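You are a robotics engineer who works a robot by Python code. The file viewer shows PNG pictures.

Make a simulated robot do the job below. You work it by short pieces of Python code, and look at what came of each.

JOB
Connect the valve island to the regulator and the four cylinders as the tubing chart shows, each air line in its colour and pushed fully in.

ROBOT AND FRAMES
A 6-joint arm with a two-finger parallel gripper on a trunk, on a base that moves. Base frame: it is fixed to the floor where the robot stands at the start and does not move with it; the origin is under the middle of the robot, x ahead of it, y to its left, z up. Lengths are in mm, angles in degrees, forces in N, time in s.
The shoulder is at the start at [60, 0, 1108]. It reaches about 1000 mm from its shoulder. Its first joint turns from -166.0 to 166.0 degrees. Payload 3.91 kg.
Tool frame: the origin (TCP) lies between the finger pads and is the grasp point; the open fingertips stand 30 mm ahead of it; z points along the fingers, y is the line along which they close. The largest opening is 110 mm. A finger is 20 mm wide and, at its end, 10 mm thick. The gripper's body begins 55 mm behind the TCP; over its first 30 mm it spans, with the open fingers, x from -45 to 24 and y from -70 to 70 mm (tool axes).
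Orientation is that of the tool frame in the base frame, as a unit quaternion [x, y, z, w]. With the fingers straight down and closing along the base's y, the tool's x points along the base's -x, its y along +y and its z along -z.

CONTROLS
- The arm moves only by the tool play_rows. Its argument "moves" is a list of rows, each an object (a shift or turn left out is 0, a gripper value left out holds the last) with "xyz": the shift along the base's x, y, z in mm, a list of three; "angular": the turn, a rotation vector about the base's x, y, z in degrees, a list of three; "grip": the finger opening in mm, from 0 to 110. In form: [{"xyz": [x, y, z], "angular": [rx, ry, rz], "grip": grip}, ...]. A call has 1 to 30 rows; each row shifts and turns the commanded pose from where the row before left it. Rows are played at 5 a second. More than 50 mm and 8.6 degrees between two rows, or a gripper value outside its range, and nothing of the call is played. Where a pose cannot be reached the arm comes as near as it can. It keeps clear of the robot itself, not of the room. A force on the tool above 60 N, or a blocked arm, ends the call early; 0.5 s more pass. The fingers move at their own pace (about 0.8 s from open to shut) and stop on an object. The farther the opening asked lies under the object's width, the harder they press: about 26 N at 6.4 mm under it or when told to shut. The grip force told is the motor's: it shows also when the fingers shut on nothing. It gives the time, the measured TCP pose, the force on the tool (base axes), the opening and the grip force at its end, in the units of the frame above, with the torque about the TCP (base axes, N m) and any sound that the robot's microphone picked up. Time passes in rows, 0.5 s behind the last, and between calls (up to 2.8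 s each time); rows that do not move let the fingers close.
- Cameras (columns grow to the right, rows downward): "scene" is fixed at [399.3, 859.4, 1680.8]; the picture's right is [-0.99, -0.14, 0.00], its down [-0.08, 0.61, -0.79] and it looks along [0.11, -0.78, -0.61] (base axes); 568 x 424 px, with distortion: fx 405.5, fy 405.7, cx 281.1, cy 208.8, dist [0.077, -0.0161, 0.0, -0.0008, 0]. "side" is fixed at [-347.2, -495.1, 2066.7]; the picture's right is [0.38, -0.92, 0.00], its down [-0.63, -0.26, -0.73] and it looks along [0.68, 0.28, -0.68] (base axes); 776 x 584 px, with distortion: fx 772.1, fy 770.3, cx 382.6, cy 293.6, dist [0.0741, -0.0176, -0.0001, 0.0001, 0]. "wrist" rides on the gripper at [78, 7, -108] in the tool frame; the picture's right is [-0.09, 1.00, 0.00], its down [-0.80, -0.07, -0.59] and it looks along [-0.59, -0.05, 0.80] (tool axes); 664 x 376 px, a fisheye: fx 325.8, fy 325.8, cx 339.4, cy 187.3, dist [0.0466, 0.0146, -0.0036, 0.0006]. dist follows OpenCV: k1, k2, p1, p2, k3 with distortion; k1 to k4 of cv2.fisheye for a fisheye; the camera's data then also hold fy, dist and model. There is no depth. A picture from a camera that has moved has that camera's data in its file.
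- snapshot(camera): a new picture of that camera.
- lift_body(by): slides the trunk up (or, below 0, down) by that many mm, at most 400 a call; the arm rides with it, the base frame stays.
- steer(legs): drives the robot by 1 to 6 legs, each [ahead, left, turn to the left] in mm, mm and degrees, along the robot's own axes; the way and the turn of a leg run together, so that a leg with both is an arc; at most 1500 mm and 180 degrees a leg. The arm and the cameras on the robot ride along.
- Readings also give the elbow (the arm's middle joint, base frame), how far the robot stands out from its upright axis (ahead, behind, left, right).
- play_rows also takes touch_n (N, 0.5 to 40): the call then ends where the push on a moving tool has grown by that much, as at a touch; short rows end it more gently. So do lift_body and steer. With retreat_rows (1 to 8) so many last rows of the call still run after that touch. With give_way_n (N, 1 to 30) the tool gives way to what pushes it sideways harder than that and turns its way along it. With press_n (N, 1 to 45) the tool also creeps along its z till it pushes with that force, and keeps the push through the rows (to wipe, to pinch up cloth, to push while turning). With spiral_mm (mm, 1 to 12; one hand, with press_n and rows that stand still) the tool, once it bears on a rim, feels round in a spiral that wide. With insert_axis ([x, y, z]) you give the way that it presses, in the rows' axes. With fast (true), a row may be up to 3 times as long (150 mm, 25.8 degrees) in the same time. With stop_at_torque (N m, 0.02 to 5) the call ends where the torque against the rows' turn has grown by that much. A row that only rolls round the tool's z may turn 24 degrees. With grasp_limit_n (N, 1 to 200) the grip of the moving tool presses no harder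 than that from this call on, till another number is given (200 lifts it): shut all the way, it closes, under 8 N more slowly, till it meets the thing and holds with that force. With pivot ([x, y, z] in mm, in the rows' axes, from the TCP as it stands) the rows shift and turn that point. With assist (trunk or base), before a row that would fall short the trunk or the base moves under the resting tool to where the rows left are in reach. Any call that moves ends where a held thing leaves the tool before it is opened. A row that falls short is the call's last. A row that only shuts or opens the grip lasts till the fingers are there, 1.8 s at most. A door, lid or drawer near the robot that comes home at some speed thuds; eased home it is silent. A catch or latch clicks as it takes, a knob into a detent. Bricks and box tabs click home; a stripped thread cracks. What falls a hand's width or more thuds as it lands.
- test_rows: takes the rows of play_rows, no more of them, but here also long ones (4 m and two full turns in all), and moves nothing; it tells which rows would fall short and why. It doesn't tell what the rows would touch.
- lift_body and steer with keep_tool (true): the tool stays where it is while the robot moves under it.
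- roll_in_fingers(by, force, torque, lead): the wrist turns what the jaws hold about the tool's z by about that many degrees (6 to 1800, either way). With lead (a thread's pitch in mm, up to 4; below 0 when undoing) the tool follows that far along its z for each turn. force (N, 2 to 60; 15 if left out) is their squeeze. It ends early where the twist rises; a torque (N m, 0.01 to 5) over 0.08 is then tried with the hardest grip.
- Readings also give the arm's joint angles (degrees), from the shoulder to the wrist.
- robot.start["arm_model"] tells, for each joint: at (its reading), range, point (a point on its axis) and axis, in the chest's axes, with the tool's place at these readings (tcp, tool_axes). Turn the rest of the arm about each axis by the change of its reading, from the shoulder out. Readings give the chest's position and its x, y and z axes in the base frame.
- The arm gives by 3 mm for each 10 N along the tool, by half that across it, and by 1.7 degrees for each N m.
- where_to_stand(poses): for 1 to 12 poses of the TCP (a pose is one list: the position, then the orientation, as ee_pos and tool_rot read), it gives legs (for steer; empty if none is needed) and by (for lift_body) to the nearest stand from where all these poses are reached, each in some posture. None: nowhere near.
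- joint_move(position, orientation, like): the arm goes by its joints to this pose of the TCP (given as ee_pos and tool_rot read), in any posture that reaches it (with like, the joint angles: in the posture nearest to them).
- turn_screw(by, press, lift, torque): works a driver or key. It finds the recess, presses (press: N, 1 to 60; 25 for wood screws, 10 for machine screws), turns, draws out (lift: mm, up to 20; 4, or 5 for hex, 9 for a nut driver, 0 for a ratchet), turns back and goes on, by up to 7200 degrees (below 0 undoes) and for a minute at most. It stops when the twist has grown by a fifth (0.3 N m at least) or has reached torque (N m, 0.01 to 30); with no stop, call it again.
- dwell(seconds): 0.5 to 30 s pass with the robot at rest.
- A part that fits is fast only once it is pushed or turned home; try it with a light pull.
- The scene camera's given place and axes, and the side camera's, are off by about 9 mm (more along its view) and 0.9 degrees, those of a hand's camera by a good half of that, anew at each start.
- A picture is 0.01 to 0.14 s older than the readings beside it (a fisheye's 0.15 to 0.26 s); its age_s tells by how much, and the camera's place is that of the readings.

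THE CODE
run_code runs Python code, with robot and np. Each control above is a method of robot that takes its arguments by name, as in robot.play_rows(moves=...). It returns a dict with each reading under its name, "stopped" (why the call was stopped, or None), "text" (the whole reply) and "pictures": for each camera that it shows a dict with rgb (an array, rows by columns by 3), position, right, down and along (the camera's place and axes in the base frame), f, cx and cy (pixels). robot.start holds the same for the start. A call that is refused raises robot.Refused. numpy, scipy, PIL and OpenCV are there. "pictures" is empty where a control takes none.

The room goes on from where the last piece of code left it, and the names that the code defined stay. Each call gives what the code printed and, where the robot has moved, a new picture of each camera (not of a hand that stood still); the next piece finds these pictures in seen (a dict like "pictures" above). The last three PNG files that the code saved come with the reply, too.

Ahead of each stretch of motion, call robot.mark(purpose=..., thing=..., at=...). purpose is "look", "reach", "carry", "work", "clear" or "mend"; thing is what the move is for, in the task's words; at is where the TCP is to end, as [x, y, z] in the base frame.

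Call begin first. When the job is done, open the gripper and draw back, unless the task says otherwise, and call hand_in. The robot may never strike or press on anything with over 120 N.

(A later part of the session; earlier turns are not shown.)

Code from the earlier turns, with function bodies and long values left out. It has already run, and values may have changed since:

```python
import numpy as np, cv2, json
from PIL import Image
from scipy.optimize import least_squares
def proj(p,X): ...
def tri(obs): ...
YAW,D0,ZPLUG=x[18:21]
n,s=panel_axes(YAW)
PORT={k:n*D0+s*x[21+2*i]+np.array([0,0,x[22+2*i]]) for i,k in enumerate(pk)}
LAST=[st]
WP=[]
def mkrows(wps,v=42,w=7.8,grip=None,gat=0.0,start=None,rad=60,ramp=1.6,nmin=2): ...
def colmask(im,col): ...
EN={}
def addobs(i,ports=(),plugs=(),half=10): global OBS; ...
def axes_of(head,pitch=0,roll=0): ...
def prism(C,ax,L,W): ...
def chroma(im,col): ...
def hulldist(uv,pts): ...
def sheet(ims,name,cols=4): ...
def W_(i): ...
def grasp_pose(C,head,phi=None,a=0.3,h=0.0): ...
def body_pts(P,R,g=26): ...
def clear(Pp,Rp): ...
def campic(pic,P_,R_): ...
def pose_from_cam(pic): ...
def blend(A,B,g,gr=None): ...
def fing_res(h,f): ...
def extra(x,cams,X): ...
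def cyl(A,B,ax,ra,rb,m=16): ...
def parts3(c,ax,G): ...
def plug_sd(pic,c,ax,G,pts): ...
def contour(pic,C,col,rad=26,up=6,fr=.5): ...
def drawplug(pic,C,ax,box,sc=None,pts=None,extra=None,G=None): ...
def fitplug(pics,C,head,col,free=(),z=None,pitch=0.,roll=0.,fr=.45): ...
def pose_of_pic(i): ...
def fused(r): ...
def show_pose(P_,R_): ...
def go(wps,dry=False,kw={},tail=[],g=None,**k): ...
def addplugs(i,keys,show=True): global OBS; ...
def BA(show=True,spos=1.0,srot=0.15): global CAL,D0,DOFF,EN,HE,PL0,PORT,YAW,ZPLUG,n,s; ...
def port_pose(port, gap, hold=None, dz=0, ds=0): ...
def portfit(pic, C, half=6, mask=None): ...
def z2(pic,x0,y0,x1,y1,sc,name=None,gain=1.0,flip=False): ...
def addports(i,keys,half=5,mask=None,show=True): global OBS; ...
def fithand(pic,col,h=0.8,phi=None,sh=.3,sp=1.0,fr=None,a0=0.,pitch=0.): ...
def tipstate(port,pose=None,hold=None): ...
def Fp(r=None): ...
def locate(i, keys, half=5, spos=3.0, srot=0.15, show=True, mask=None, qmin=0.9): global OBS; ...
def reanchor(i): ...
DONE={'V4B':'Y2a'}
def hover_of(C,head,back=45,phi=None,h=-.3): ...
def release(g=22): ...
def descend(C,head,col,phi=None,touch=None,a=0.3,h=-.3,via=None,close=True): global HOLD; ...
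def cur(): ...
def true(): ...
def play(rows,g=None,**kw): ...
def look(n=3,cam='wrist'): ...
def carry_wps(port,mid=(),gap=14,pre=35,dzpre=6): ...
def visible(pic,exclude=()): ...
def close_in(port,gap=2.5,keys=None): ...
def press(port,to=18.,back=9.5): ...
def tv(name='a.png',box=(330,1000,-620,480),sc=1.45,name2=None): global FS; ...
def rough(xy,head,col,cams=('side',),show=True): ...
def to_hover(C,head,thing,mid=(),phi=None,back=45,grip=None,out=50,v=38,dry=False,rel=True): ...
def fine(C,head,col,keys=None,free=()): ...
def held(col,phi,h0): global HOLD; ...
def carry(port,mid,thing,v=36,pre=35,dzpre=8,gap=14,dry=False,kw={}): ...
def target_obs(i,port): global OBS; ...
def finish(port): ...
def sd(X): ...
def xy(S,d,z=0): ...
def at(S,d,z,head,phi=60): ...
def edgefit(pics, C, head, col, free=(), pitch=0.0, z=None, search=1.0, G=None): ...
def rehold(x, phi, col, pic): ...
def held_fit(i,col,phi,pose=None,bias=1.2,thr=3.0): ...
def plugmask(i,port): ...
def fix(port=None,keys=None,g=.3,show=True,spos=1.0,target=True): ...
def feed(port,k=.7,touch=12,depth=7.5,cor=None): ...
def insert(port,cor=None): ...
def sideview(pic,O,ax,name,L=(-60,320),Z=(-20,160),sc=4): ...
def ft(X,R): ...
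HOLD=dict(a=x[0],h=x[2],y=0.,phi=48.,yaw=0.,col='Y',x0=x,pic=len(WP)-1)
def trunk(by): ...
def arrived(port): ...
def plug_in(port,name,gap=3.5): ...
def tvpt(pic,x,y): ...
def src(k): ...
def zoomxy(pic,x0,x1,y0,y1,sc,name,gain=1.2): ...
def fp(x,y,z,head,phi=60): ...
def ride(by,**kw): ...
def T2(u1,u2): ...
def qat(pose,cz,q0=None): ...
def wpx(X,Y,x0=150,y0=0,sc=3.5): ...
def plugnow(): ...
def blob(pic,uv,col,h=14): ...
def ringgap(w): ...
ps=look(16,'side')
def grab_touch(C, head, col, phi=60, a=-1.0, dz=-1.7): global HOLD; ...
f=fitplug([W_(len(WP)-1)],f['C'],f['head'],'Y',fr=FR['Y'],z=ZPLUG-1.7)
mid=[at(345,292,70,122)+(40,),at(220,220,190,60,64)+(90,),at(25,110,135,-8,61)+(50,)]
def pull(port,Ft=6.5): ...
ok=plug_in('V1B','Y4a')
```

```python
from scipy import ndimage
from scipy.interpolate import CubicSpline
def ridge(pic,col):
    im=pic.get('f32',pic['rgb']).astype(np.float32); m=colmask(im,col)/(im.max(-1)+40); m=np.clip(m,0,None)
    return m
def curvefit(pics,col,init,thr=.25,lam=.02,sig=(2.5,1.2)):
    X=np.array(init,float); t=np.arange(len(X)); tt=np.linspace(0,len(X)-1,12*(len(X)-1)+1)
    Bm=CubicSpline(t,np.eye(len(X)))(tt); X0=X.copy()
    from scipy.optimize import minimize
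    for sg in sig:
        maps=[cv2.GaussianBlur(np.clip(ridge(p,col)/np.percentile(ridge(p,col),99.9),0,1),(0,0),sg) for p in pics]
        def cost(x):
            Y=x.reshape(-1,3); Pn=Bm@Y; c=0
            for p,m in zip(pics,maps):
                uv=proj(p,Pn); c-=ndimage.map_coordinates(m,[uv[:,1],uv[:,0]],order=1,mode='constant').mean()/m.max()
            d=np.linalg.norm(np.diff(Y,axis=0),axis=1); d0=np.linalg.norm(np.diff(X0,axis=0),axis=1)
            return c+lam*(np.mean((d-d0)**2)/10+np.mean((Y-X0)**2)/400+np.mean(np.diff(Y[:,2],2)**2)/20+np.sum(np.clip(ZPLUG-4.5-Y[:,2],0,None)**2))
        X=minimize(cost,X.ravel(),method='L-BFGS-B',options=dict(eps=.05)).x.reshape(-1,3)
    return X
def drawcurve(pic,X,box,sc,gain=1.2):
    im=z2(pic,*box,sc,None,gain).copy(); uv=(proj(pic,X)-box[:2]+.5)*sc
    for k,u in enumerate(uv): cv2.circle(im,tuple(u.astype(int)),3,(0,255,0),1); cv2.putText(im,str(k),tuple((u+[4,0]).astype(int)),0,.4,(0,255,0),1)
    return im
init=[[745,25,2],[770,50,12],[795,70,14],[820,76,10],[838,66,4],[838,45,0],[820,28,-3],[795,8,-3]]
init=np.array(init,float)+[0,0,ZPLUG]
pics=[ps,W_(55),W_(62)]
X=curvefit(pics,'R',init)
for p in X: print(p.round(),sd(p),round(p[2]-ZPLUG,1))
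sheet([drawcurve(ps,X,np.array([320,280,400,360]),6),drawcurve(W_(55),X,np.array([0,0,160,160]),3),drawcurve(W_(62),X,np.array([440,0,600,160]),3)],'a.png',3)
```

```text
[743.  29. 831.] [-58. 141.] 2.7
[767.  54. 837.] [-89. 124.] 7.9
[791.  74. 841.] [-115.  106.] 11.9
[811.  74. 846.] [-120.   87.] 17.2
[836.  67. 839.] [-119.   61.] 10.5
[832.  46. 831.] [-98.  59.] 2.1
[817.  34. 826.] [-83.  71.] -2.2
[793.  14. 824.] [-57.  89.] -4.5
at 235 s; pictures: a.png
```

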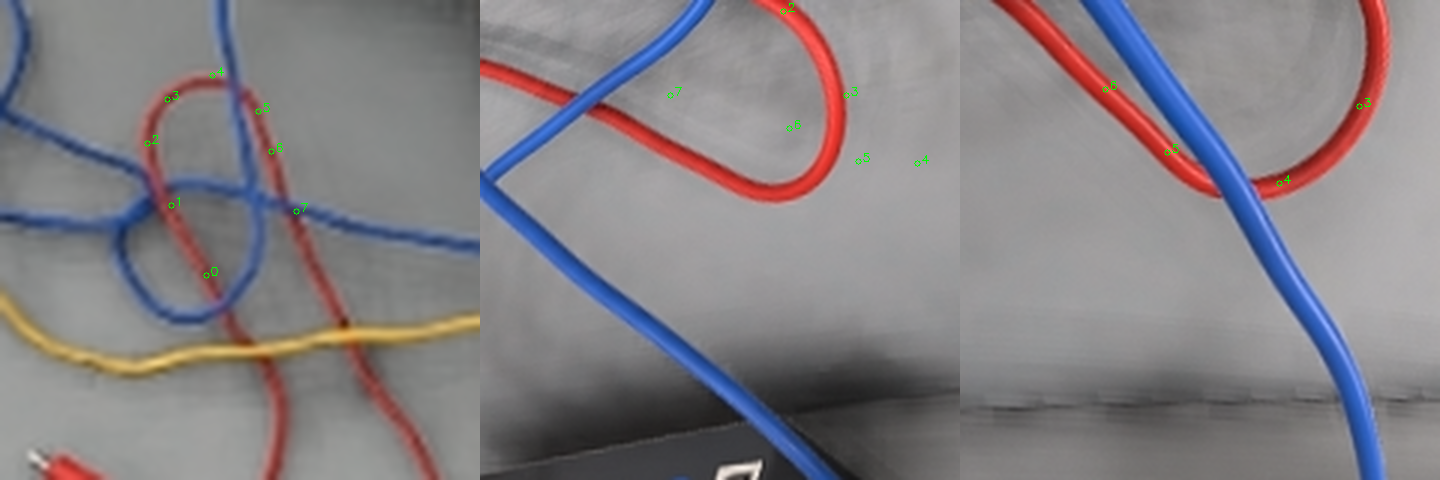

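```python
def centerdist(pic,col,thr=.4,up=2):
    m=ridge(pic,col); m=m/np.percentile(m,99.9); m=cv2.resize(cv2.GaussianBlur(m,(0,0),.6),None,fx=up,fy=up,interpolation=cv2.INTER_CUBIC)
    mask=m>thr; D=ndimage.gaussian_filter(ndimage.distance_transform_edt(mask),1.0)
    Hxx=ndimage.gaussian_filter(D,1,order=(0,2)); Hyy=ndimage.gaussian_filter(D,1,order=(2,0)); Hxy=ndimage.gaussian_filter(D,1,order=(1,1))
    th=.5*np.arctan2(-2*Hxy,-(Hxx-Hyy)); V,U=np.mgrid[:D.shape[0],:D.shape[1]]; c,s_=np.cos(th),np.sin(th)
    A=ndimage.map_coordinates(D,[V+s_,U+c],order=1); Bq=ndimage.map_coordinates(D,[V-s_,U-c],order=1)
    sk=mask&(D>=A)&(D>=Bq)
    return ndimage.distance_transform_edt(~sk)/up,up
def curvefit(pics,col,init,prior=25.):
    X0=np.array(init,float); t=np.arange(len(X0)); tt=np.linspace(0,len(X0)-1,6*(len(X0)-1)+1); Bm=CubicSpline(t,np.eye(len(X0)))(tt)
    maps=[centerdist(p,col) for p in pics]; d0=np.linalg.norm(np.diff(X0,axis=0),axis=1)
    def r(x):
        Y=x.reshape(-1,3); Pn=Bm@Y; out=[]
        for p,(m,up) in zip(pics,maps):
            uv=proj(p,Pn); H_,W__=p['rgb'].shape[:2]; ins=(uv[:,0]>0)&(uv[:,0]<W__-1)&(uv[:,1]>0)&(uv[:,1]<H_-1)
            out.append(ndimage.map_coordinates(m,[(uv[:,1]+.5)*up-.5,(uv[:,0]+.5)*up-.5],order=1,mode='nearest')*ins)
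        d=np.linalg.norm(np.diff(Y,axis=0),axis=1)
        return np.r_[np.concatenate(out),(d-d0)/3,(Y-X0).ravel()/prior,np.diff(Y[:,2],2)/6,np.clip(ZPLUG-4.5-Y[:,2],0,None)]
    x=X0.ravel()
    for fs in (6,1.5): x=least_squares(r,x,loss='soft_l1',f_scale=fs,diff_step=None,x_scale=1.0,jac='3-point').x
    return x.reshape(-1,3)
init=np.array([[745,25,2],[767,50,8],[790,66,12],[812,68,10],[825,55,4],[818,38,0],[800,20,-3],[778,0,-3]],float)+[0,0,ZPLUG]
X=curvefit(pics,'R',init)
for p in X: print(p.round(),sd(p),round(p[2]-ZPLUG,1))
sheet([drawcurve(ps,X,np.array([320,280,400,360]),6),drawcurve(W_(55),X,np.array([0,0,160,160]),3),drawcurve(W_(62),X,np.array([440,0,600,160]),3)],'a.png',3)
```

```text
[746.  30. 827.] [-60. 139.] -2.1
[768.  55. 832.] [-90. 123.] 3.7
[789.  72. 837.] [-112.  107.] 8.8
[811.  72. 849.] [-118.   86.] 20.3
[823.  50. 849.] [-100.   69.] 20.1
[822.  43. 847.] [-93.  69.] 18.3
[796.  25. 846.] [-69.  89.] 17.6
[766.   3. 835.] [-40. 112.] 6.8
at 235 s; pictures: a.png
```

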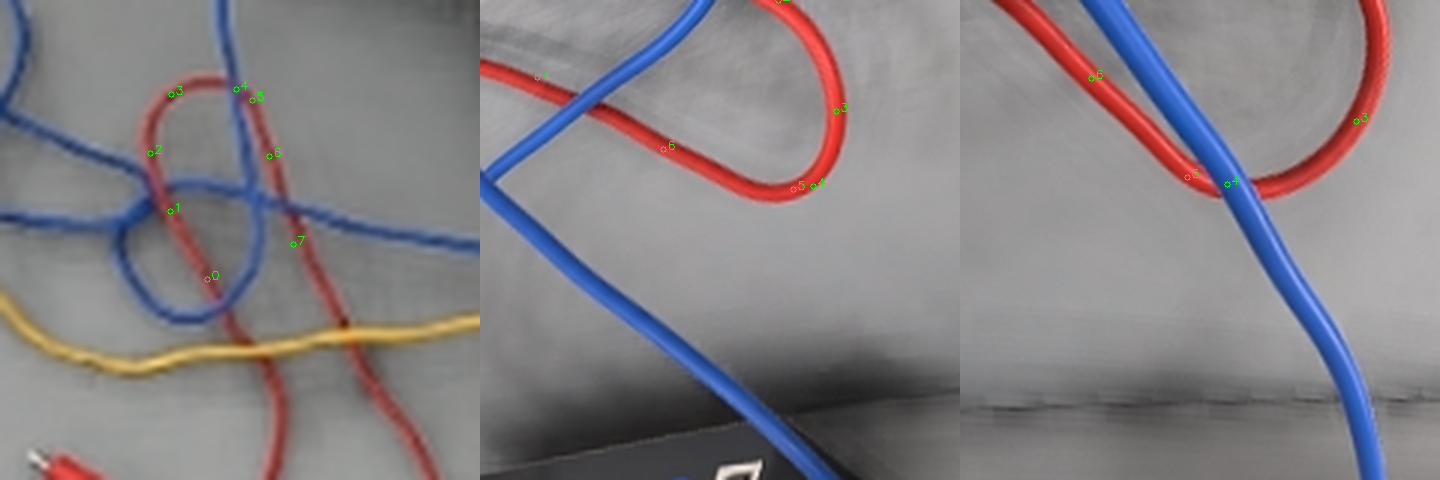

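```python
XR=X.copy()
L0=PORT['LO']-35*n
init=np.array([L0,xy(-113,60,80),xy(-100,85,62),xy(-85,110,45),xy(-68,130,30)])
XB=curvefit(pics,'B',init)
for p in XB: print(p.round(),sd(p),round(p[2]-ZPLUG,1))
sheet([drawcurve(ps,XB,np.array([320,250,400,330]),6),drawcurve(W_(55),XB,np.array([0,0,200,200]),2.4),drawcurve(W_(62),XB,np.array([440,0,660,220]),2.18)],'a.png',3)
Q=np.array([805,74,ZPLUG+10.]); 
P_,R_=cur(); Ph,Rh=fp(Q[0],Q[1],10,-5,72)
wps=[(P_-55*R_[:,2],R_,30),at(-60,110,130,-10,66)+(40,),(Ph-90*Rh[:,2],Rh,25),(Ph-45*Rh[:,2],Rh)]
rows,Pp,Rp=go(wps,dry=True,v=34)
for p,r_ in zip(Pp,Rp.as_matrix()):
    f_=p+30*r_[:,2]; print(sd(f_),round(f_[2]-ZPLUG))
```

```text
[859.  56. 914.] [-114.   35.] 84.9
[834.  58. 908.] [-110.   60.] 79.4
[806.  47. 896.] [-92.  85.] 67.6
[775.  26. 882.] [-64. 110.] 53.1
[772.  24. 859.] [-62. 112.] 30.2
9 rows; q min [-10.  44.  64. -14.  32.  19.   0.] max [ 1. 56. 72. -7. 47. 24.  0.] end [-10.  52.  66.  -7.  45.  19.   0.] dq [2. 4. 2. 2. 3. 1. 0.] clear of face plane 9, lowest 51.8 over table
[-0. 17.] 51
[-0. 22.] 59
[-1. 38.] 85
[-14.  59.] 105
[-34.  82.] 116
[-59. 103.] 122
[-87. 115.] 112
[-110.  117.] 90
[-115.  109.] 62
[-116.  106.] 53
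at 235 s; pictures: a.png
```

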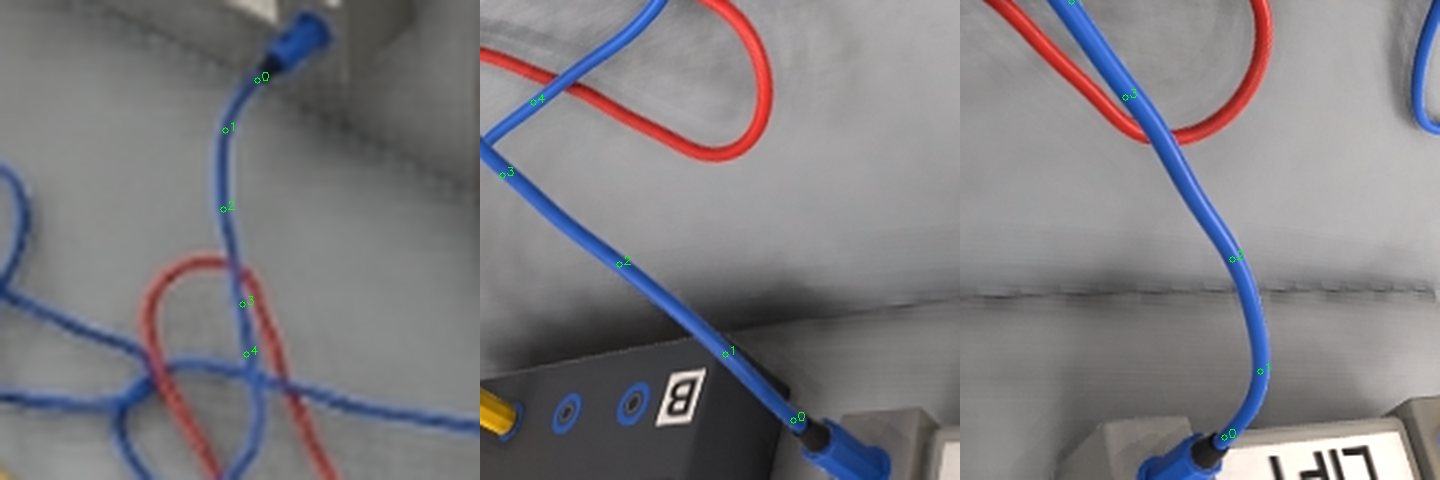

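```python
release()
robot.mark(purpose='reach',thing='bight of the red air line, threaded through a blue one',at=Ph.round().tolist())
r=go(wps,v=34,grip=16,gat=.5,tail=[{}])
w=look()
try: fix(g=.3)
except Exception as e: print(e)
w=W_(len(WP)-1)
X=curvefit([ps,W_(55),W_(62),w],'R',XR)
for p in X: print(p.round(1),sd(p),round(p[2]-ZPLUG,1))
Image.fromarray(drawcurve(w,X,np.array([170,0,520,250]),4)).save('a.png')
```

```text
released 21.5 [0.8 0.1 0. ]
t 239.8 pos [782.0, 74.8, 907.9] head -4.9 phi 71.8 roll -0.1 F [0.9, 0.0, 0.1] T [0.01, -0.01, 0.0] g 15.9 0.1 q [-9.9 52.1 66.3 -7.  44.3 19.3] chest [51.7, 40.2, 1008.0] STOP None
    ["joints allow a turn about the tool's z of: [150.0, -190.0]"]
   read-cmd (n,s,z) [ 0.4  1.2 -2.1] [-0.16 -0.2   0.1 ]
pic 65
  V2A ds 1.14 dz -1.50 q 0.86;  V3A ds 0.73 dz -1.52 q 0.94;  V2B ds 0.52 dz -1.49 q 0.94;  P ds 0.31 dz -2.18 q 0.57;
  e [ 0.31 -0.16  0.81] [-0.08 -0.05  0.04] rms 0.18 pos [782.4  75.1 909.2] head -4.9 phi 71.8 roll -0.2
[744.1  28.7 826.9] [-59. 140.] -1.7
[768.   54.  831.8] [-89. 123.] 3.2
[788.9  70.8 836.7] [-111.  107.] 8.0
[810.7  74.4 850.2] [-120.   87.] 21.6
[821.   48.8 850.7] [-98.  71.] 22.0
[815.5  39.7 850.5] [-88.  74.] 21.9
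[794.9  24.5 845.9] [-68.  90.] 17.3
[763.3   1.7 837.4] [-38. 114.] 8.7
at 240 s; pictures: scene, wrist, side, a.png
```

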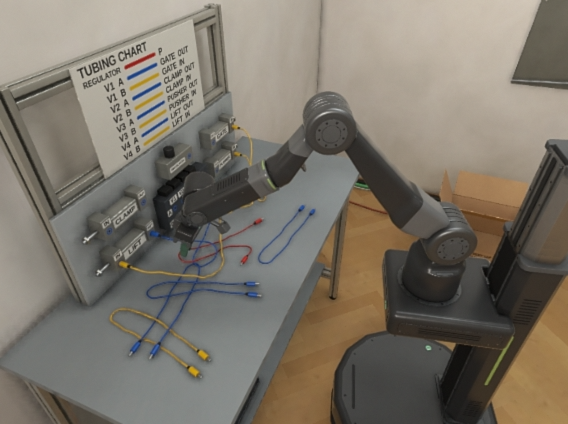

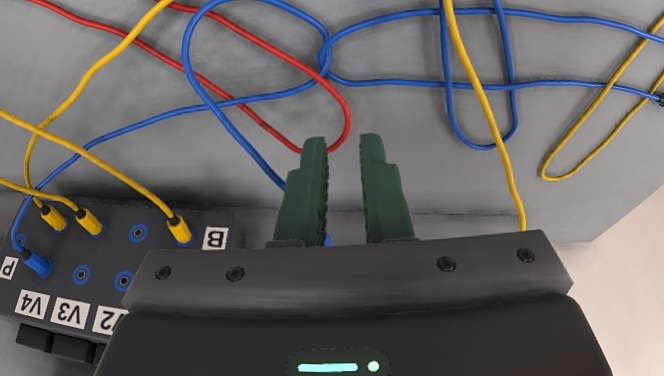

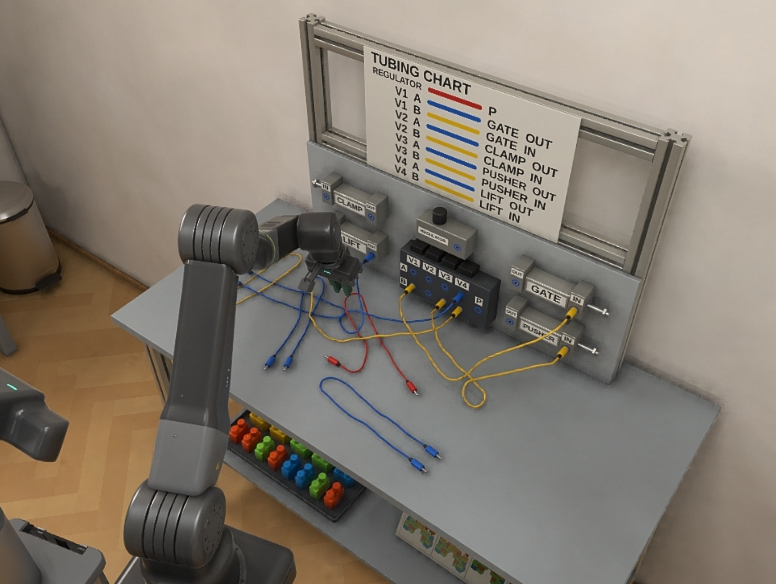

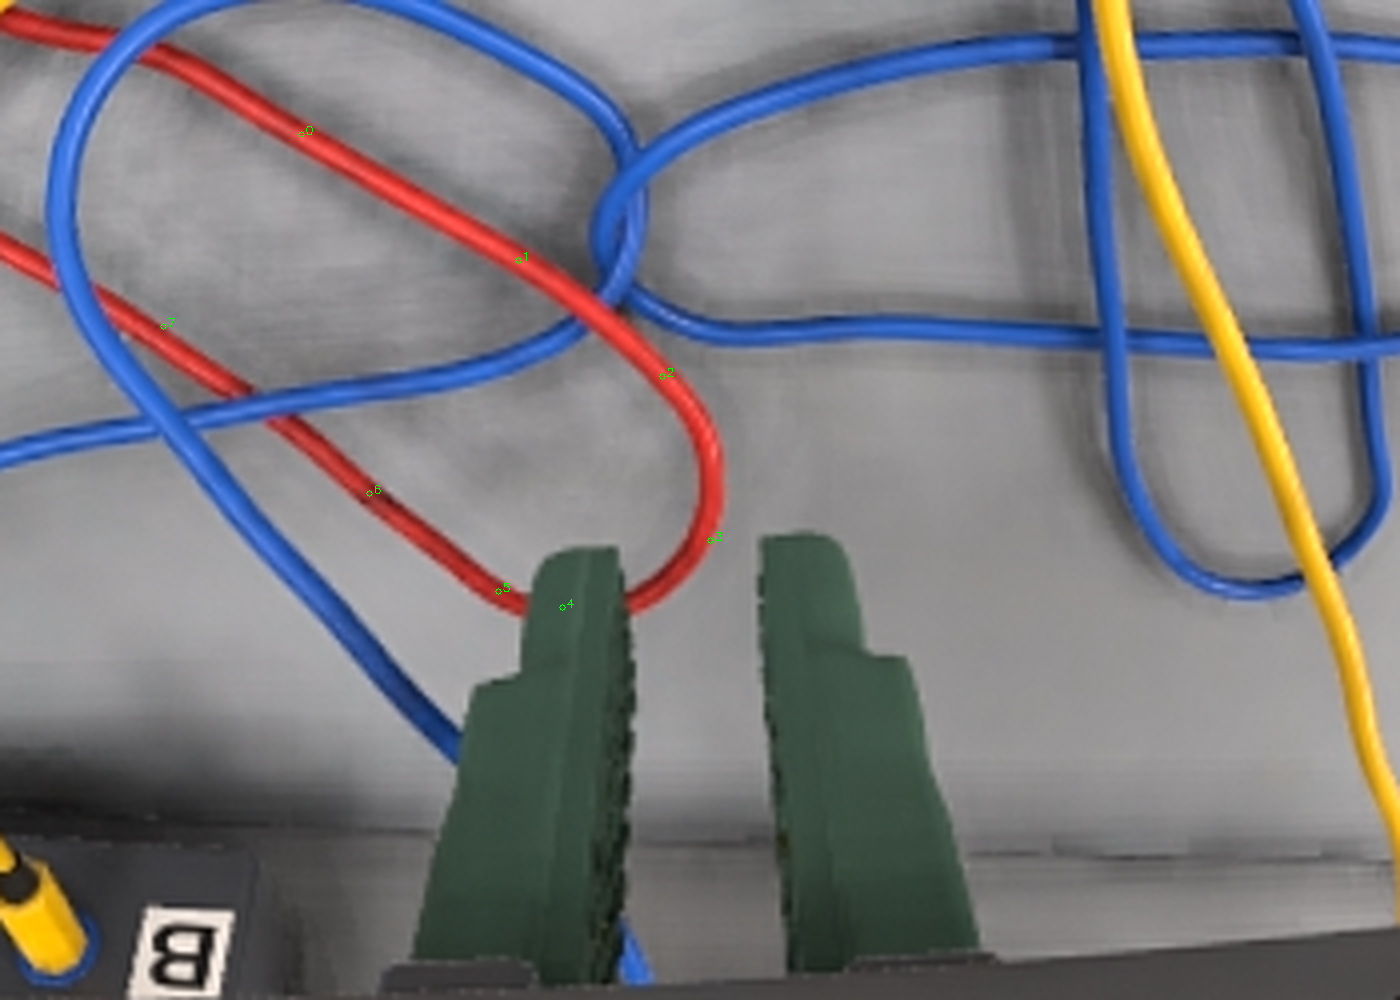

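```python
Pg,Rg=fp(803.5,74.5,10,0,72)
go([(Pg-20*Rg[:,2],Rg,10),(Pg,Rg)],v=16,tail=[{},{'grip':1.5}],ramp=1.4)
w=look(); z2(w,200,0,480,250,4,'a.png',1.2)
wps=[at(-135,105,75,0,70)+(40,),at(-235,110,230,5,60)+(60,),at(-245,120,310,5,56)]
go(wps,dry=True,v=22)
print(LAST[0]['grip_width'])
```

```text
t 241.6 pos [792.1, 73.5, 866.6] head -0.2 phi 72.2 roll 0.0 F [0.2, 0.5, -0.5] T [-0.01, 0.02, 0.03] g 3.1 25.9 q [-9.  56.5 64.5 -4.1 41.5 11.9] chest [51.8, 40.2, 1008.0] STOP None
    ['mean force: [0.14, -0.24, -0.24]', "joints allow a turn about the tool's z of: [160.0, -180.0]"]
   read-cmd (n,s,z) [-1.8  1.5 -0.6] [ 0.04  0.17 -0.23]
pic 66
17 rows; q min [-21.  38.  53. -11.  41.  12.   0.] max [-9. 57. 65. -4. 57. 20.  0.] end [-21.  38.  53. -11.  57.  20.   0.] dq [1. 2. 1. 0. 1. 1. 0.] clear of face plane 72, lowest 12.8 over table
3.1
at 242 s; pictures: scene, wrist, side, a.png
```

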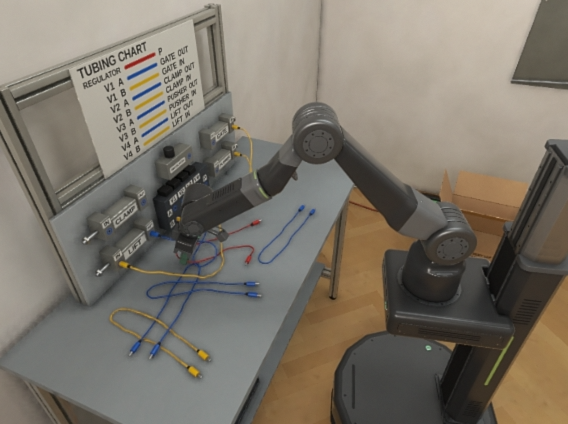

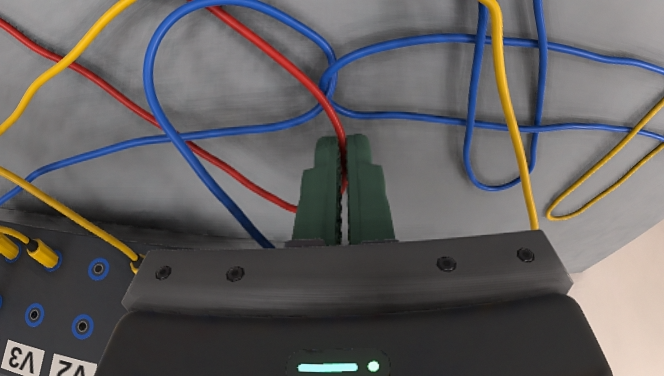

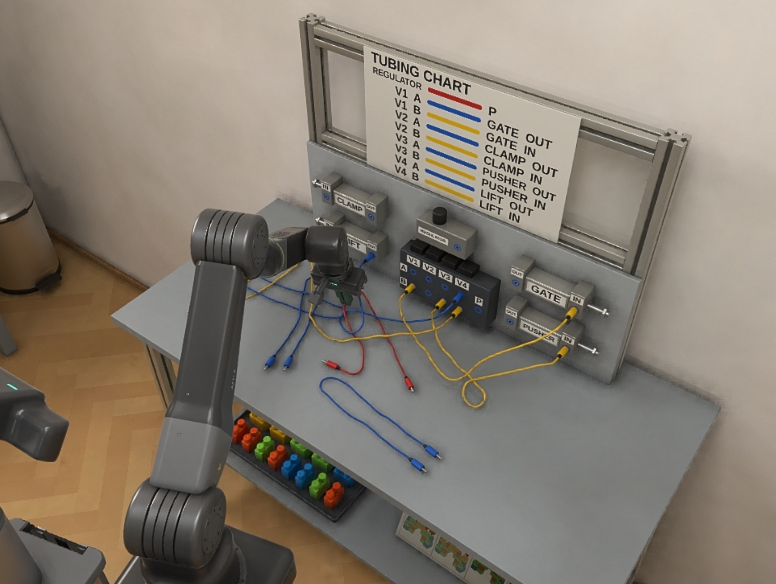

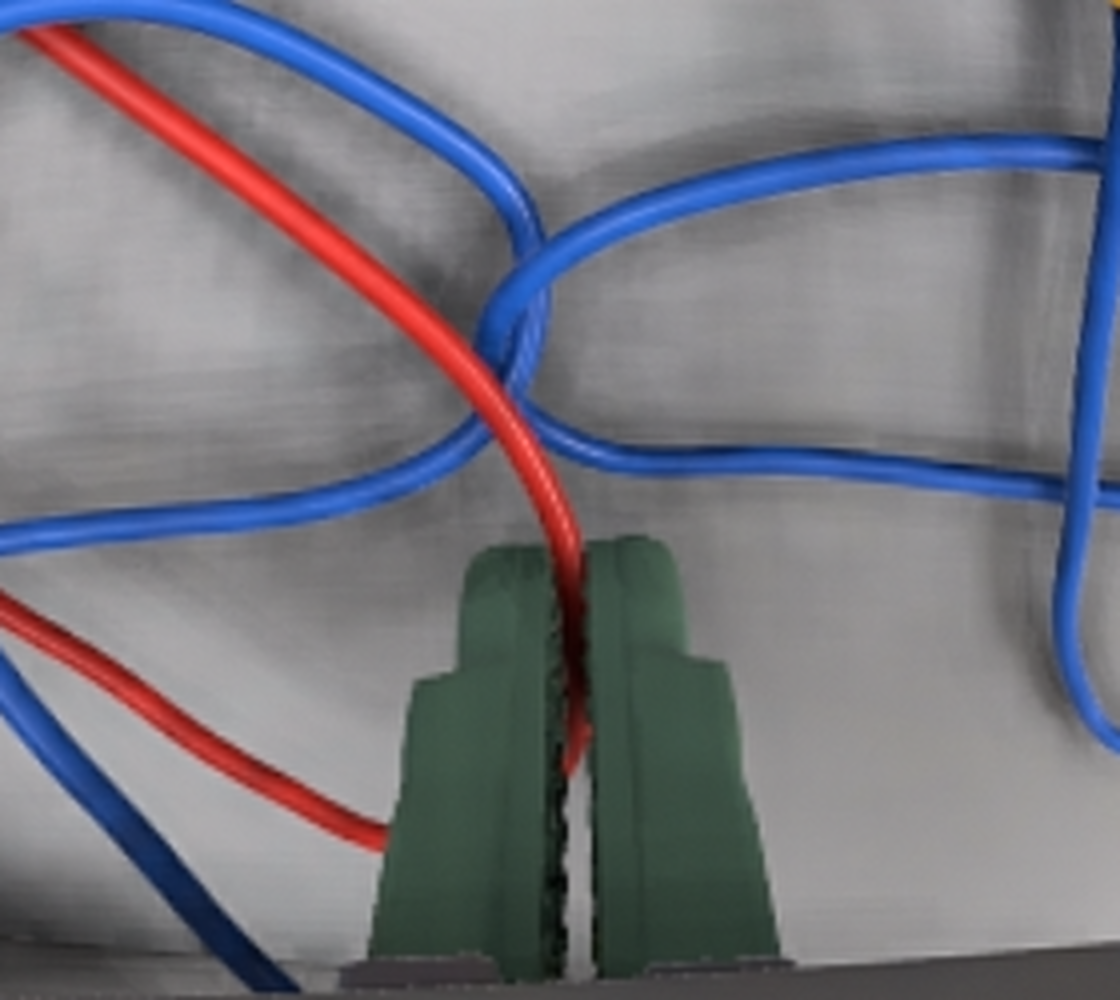

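```python
wps=[at(-150,100,62,0,71)+(30,),at(-270,112,205,6,62)]
go(wps,dry=True,v=22)
robot.mark(purpose='carry',thing='red air line, drawn out of the other lines',at=wps[-1][0].round().tolist())
r=go(wps,v=22,kw=dict(touch_n=5))
w=look()
ps=look(6,'side'); z2(ps,270,220,450,400,6,'b.png',1.3);
pc=look(6,'scene'); z2(pc,130,190,290,340,7,'c.png',1.3);
```

```text
13 rows; q min [-22.  46.  53.  -9.  41.  12.   0.] max [-9. 57. 65. -4. 54. 20.  0.] end [-22.  46.  53.  -9.  54.  20.   0.] dq [1. 1. 2. 0. 2. 1. 0.] clear of face plane 72, lowest 12.8 over table
t 253.3 pos [810.4, 222.5, 1061.7] head 5.8 phi 62.3 roll -0.3 F [-0.3, 0.8, 0.2] T [-0.03, -0.02, -0.06] g 3.1 25.9 q [-21.8  46.3  53.   -9.3  54.3  19.6] chest [51.4, 41.2, 1007.5] STOP None
    ["joints allow a turn about the tool's z of: [150.0, -190.0]"]
   read-cmd (n,s,z) [-0.5  1.8  1.6] [-0.29  0.3  -0.16]
pic 67
at 254 s; pictures: scene, wrist, side, b.png, c.png
```

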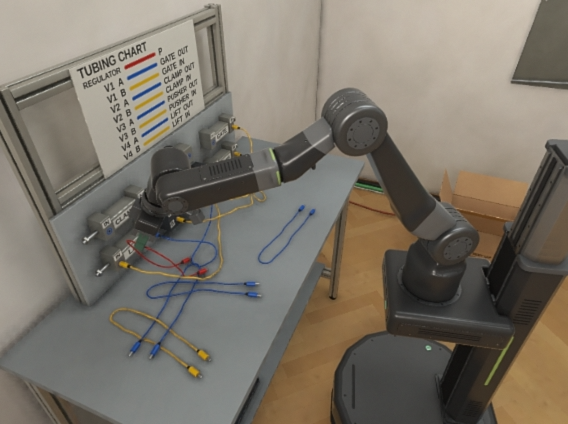

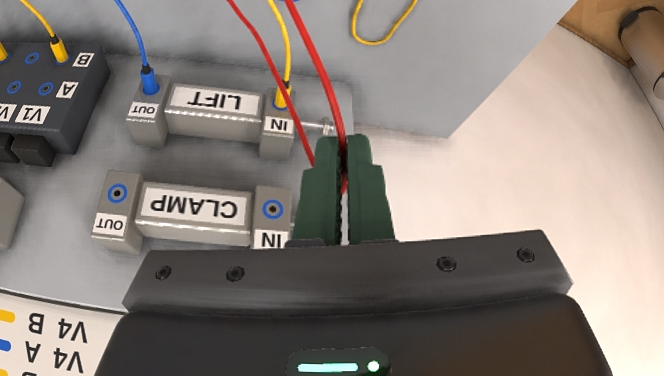

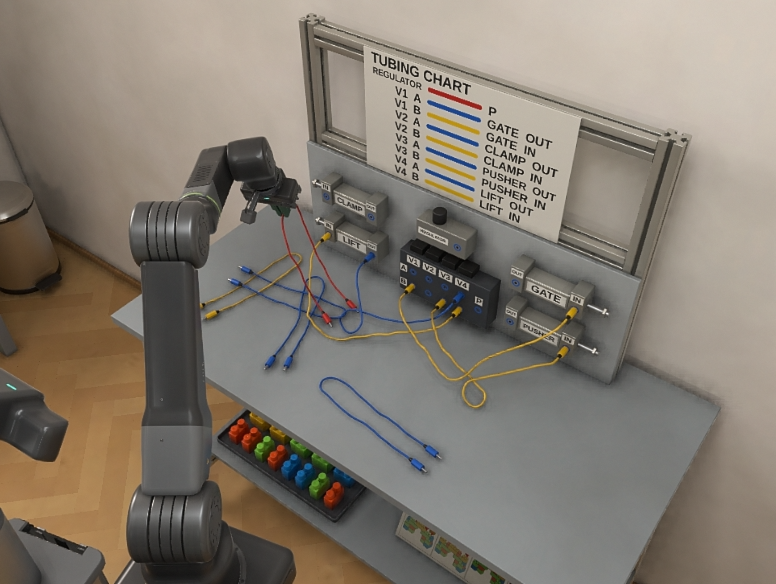

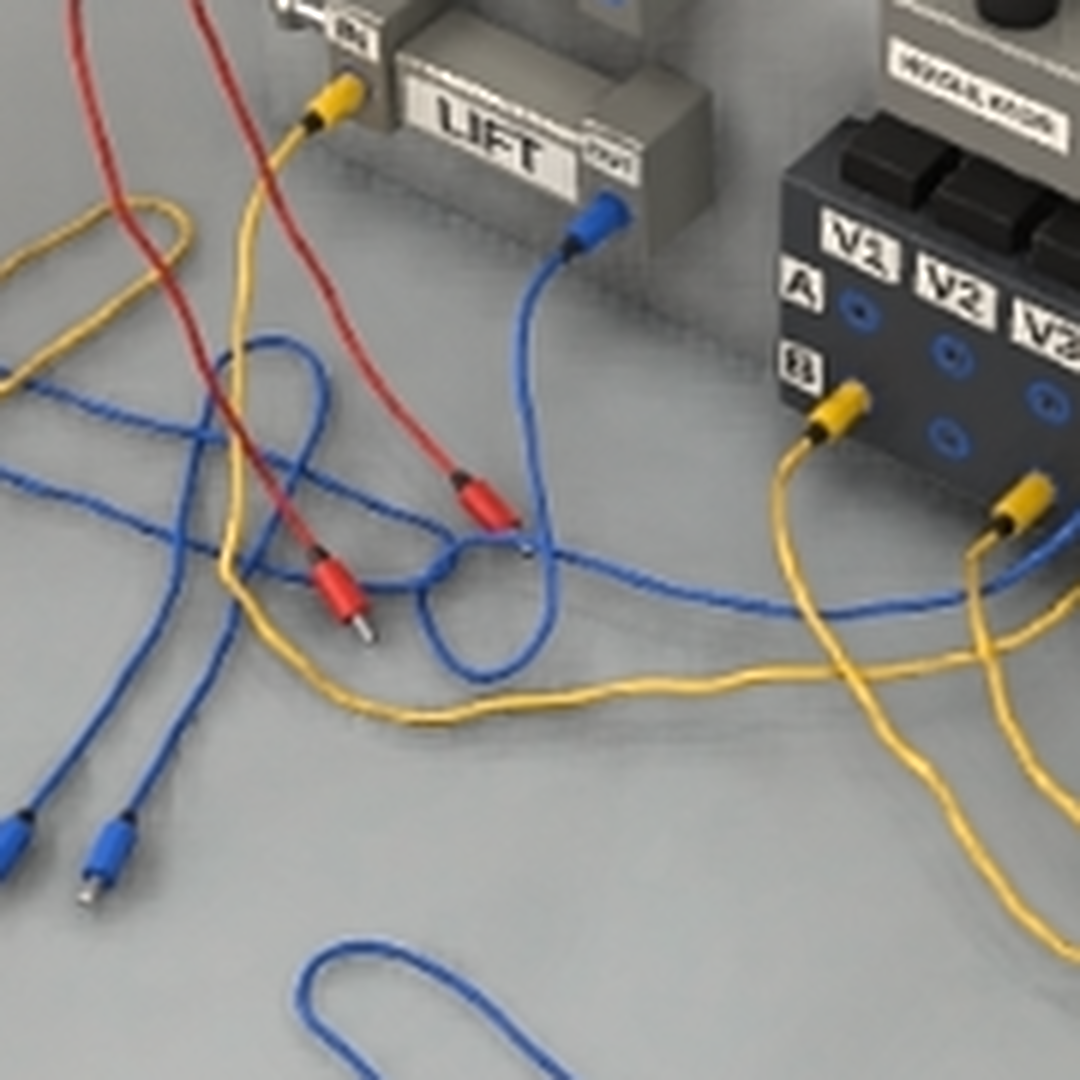

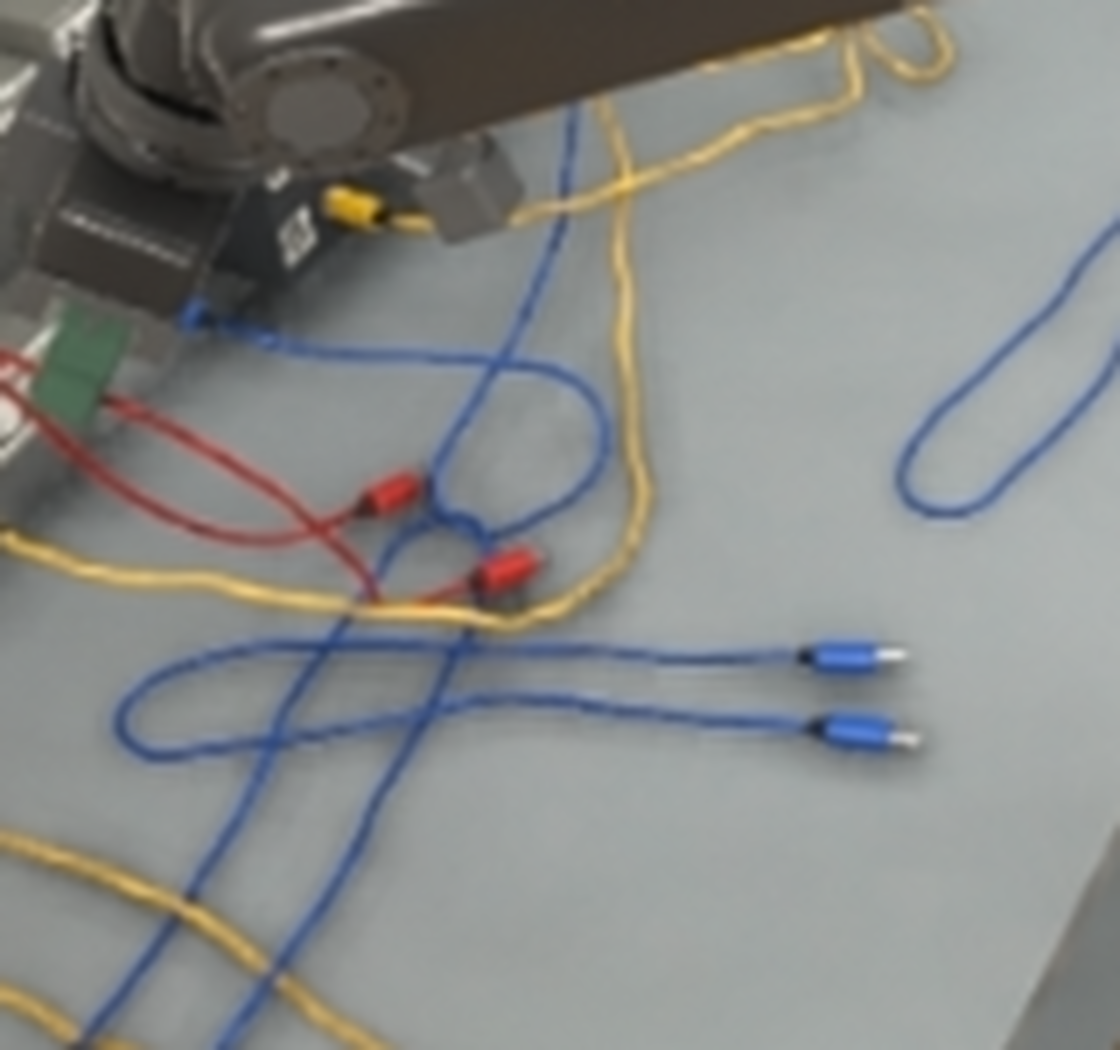

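```python
S0=np.array([456,-525.]); dv=axes_of(72)[0][:2]
up=[at(-215,125,300,8,58)+(60,),at(-140,165,410,12,54)]
go(up,dry=True,v=26)
r=go(up,v=26,tail=[{}])
ps=look(3,'side'); z2(ps,250,140,430,380,4,'b.png',1.3);
pc=look(3,'scene'); z2(pc,130,130,290,330,5,'c.png',1.3);
lay=[at(0,260,420,18,58)+(120,),fp(480,-430,410,30,68)+(70,),fp(*S0,305,32,70)+(25,)]+[fp(*(S0+r_*dv),z_,32,72)+(rad,) for r_,z_,rad in [(40,265,30),(110,235,50),(190,165,50),(245,80,30)]]+[fp(*(S0+258*dv),24,32,76)]
go(lay,dry=True,v=34);
```

```text
12 rows; q min [-22.  24.  53.  -9.  54.   1.   0.] max [-12.  46.  58.  -0.  63.  20.   0.] end [-12.  24.  57.  -0.  63.   1.   0.] dq [1. 2. 1. 1. 1. 2. 0.] clear of face plane 96, lowest 206.6 over table
t 257.2 pos [723.9, 109.0, 1262.9] head 12.0 phi 54.2 roll -0.3 F [0.2, 0.2, 0.0] T [-0.02, 0.0, 0.0] g 3.1 25.8 q [-12.6  24.   56.8  -0.6  63.4   0.6] chest [50.9, 40.8, 1007.5] STOP None
    ["joints allow a turn about the tool's z of: [170.0, -170.0]"]
   read-cmd (n,s,z) [ 0.6  0.8 -0. ] [-0.29  0.12 -0.01]
36 rows; q min [-13.  10.  24.  -1.  49. -87.   0.] max [ 60.  49.  83.  24. 109.   1.   0.] end [ 36.  44.  83.  17.  49. -79.   0.] dq [5. 4. 8. 3. 6. 5. 0.] clear of face plane 147, lowest 27.6 over table
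at 258 s; pictures: scene, wrist, side, b.png, c.png
```

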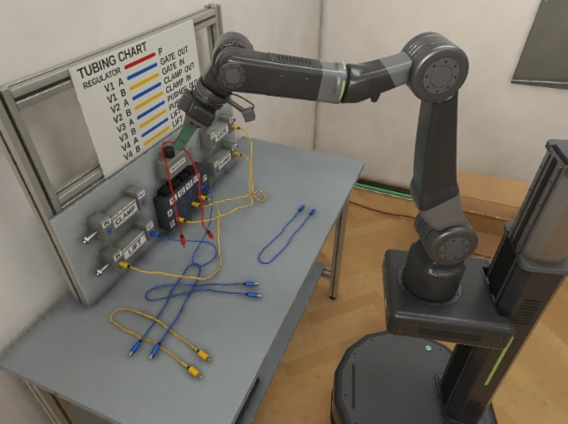

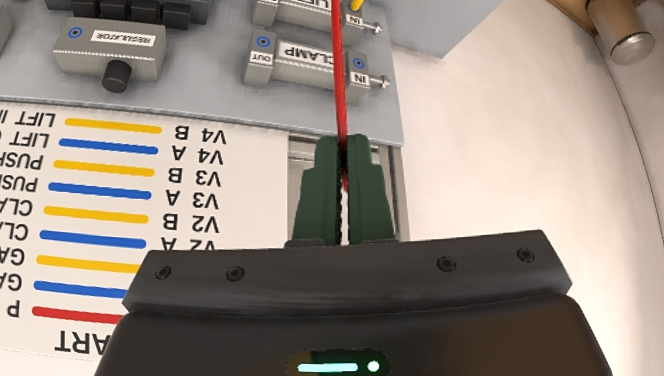

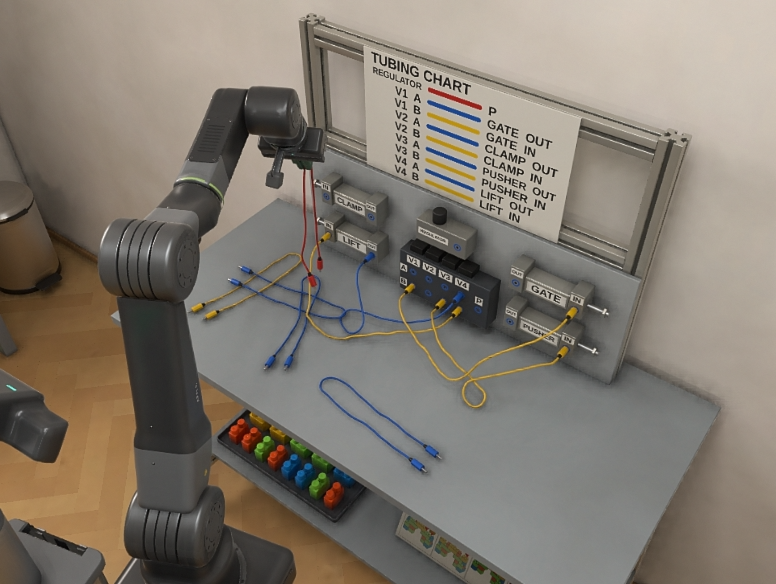

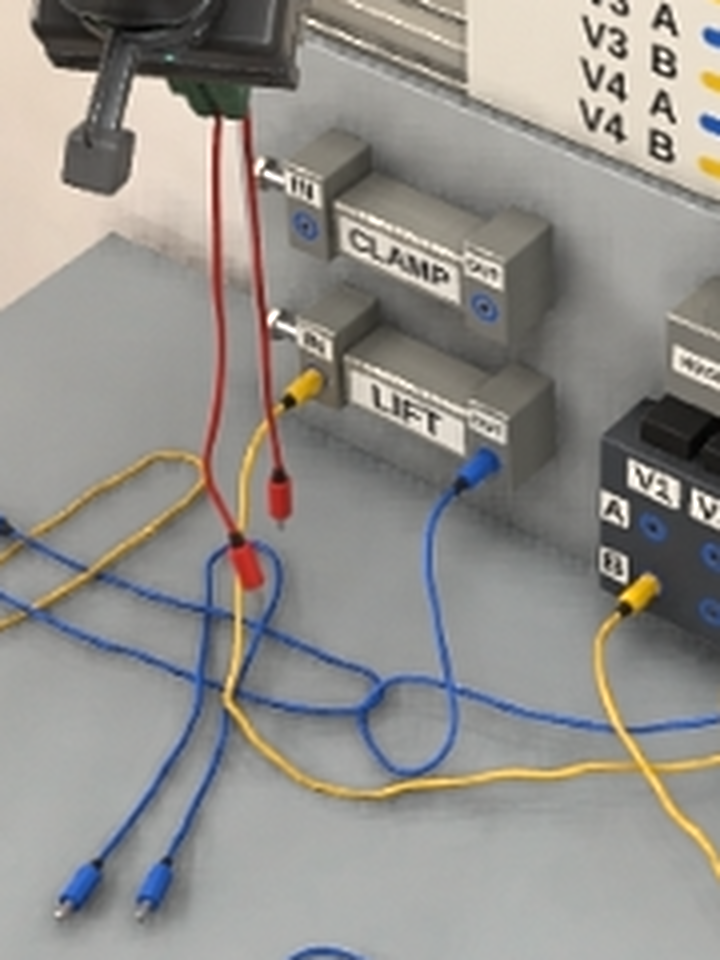

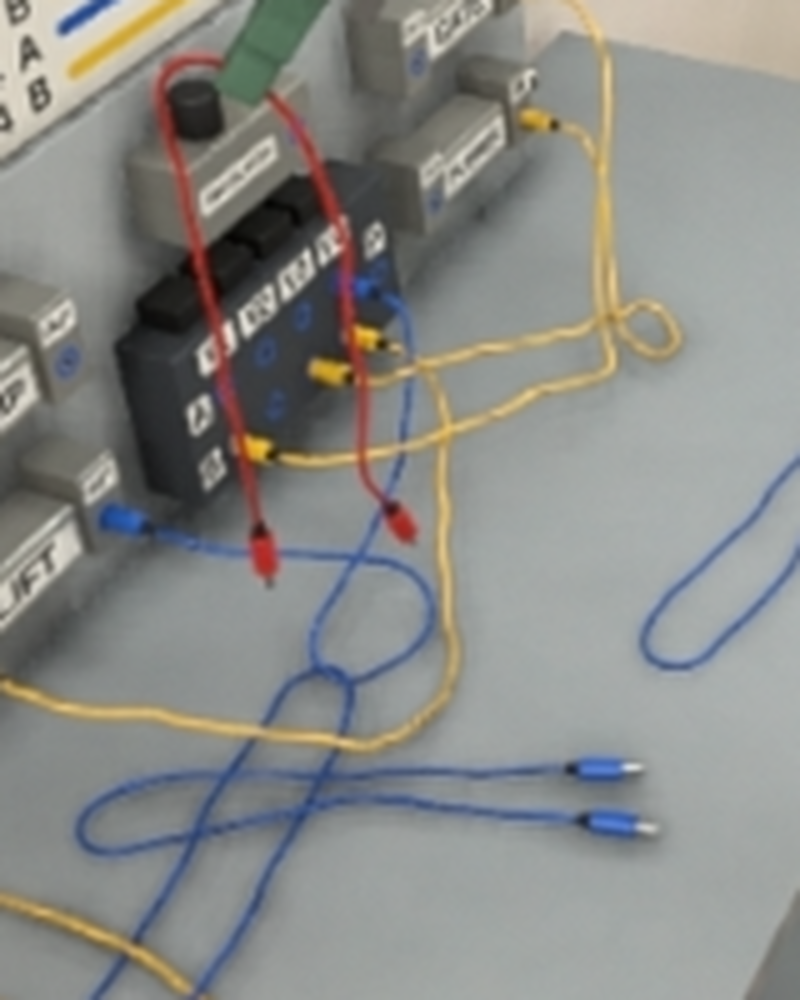

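```python
ps=look(3,'side'); pc=look(3,'scene'); F_=cur()[0]+30*cur()[1][:,2]; u,v,_=axes_of(12)
for nm,u1,u2 in [('Ra',(250+247/4,140+565/4),(130+402/5,130+523/5)),('Rb',(250+280/4,140+497/4),(130+265/5,130+555/5))]:
    X_,e=tri([(ps,blob(ps,u1,'R',6)),(pc,blob(pc,u2,'R',6))]); print(nm,round((X_-F_)@u),round((X_-F_)@v),round(X_[2]-F_[2]),e)
S0=np.array([460,-520.])
lay=[at(0,270,410,18,56)+(120,),fp(470,-380,385,28,62)+(80,),fp(*S0,312,32,66)+(25,)]+[fp(*(S0+r_*dv),z_,32,70)+(rad,) for r_,z_,rad in [(40,272,30),(110,240,50),(190,168,50),(245,82,30)]]+[fp(*(S0+256*dv),24,32,76)]
go(lay,dry=True,v=34);
```

```text
Ra -43 -4 -261 [array([-0.1,  0.2]), array([-0.1, -0.1])]
Rb 29 -2 -276 [array([ 0.1, -0.2]), array([0.2, 0.1])]
35 rows; q min [-13.   8.  27.  -1.  49. -87.   0.] max [ 61.  47.  83.  28. 106.   1.   0.] end [ 36.  44.  83.  17.  49. -78.   0.] dq [5. 5. 9. 3. 6. 6. 0.] clear of face plane 147, lowest 27.6 over table
at 258 s; pictures: none, as the robot has not moved
```

```python
S0=np.array([468,-535.])
lay=[at(0,270,410,14,56)+(120,),fp(475,-390,385,20,62)+(80,),fp(*S0,305,20,66)+(25,)]+[fp(*(S0+r_*dv),z_,h_,70)+(rad,) for r_,z_,rad,h_ in [(40,268,30,20),(110,238,50,22),(190,168,50,25),(248,82,30,28)]]+[fp(*(S0+262*dv),24,30,76)]
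go(lay,dry=True,v=34)
robot.mark(purpose='carry',thing='freed red air line, laid out on the table',at=lay[-1][0].round().tolist())
rows,Pp,Rp=mkrows(lay,v=34); k=len(rows)//2
r=play(rows[:30]); r=play(rows[30:]+[{}])
tv('a.png',(300,900,-700,50),1.5,'b.png')
```

```text
35 rows; q min [-13.   7.  30.  -1.  50. -79.   0.] max [60. 48. 80. 27. 99.  1.  0.] end [ 36.  45.  80.  17.  50. -76.   0.] dq [5. 4. 8. 3. 5. 6. 0.] clear of face plane 147, lowest 27.6 over table
t 265.1 pos [520.9, -348.8, 1008.7] head 25.3 phi 70.2 roll 0.3 F [-1.0, 0.2, 0.0] T [0.0, -0.01, -0.03] g 3.1 26.2 q [ 43.8  37.2  70.6  20.3  66.4 -76.2] chest [49.8, 38.4, 1008.3] STOP None
    ["joints allow a turn about the tool's z of: [250.0, -90.0]"]
   read-cmd (n,s,z) [ 0.2 -0.8  0.5] [ 0.17  0.32 -0.28]
t 266.7 pos [540.7, -292.1, 879.9] head 30.0 phi 75.8 roll 0.0 F [0.2, 0.4, -0.4] T [0.04, 0.02, 0.0] g 3.1 26.0 q [ 35.8  45.1  80.7  16.9  49.5 -76.2] chest [50.0, 38.5, 1008.3] STOP None
    ["joints allow a turn about the tool's z of: [240.0, -90.0]"]
   read-cmd (n,s,z) [-1.3  3.2 -1.9] [ 0.06 -0.19  0.07]
at 268 s; pictures: scene, wrist, side, a.png, b.png
```

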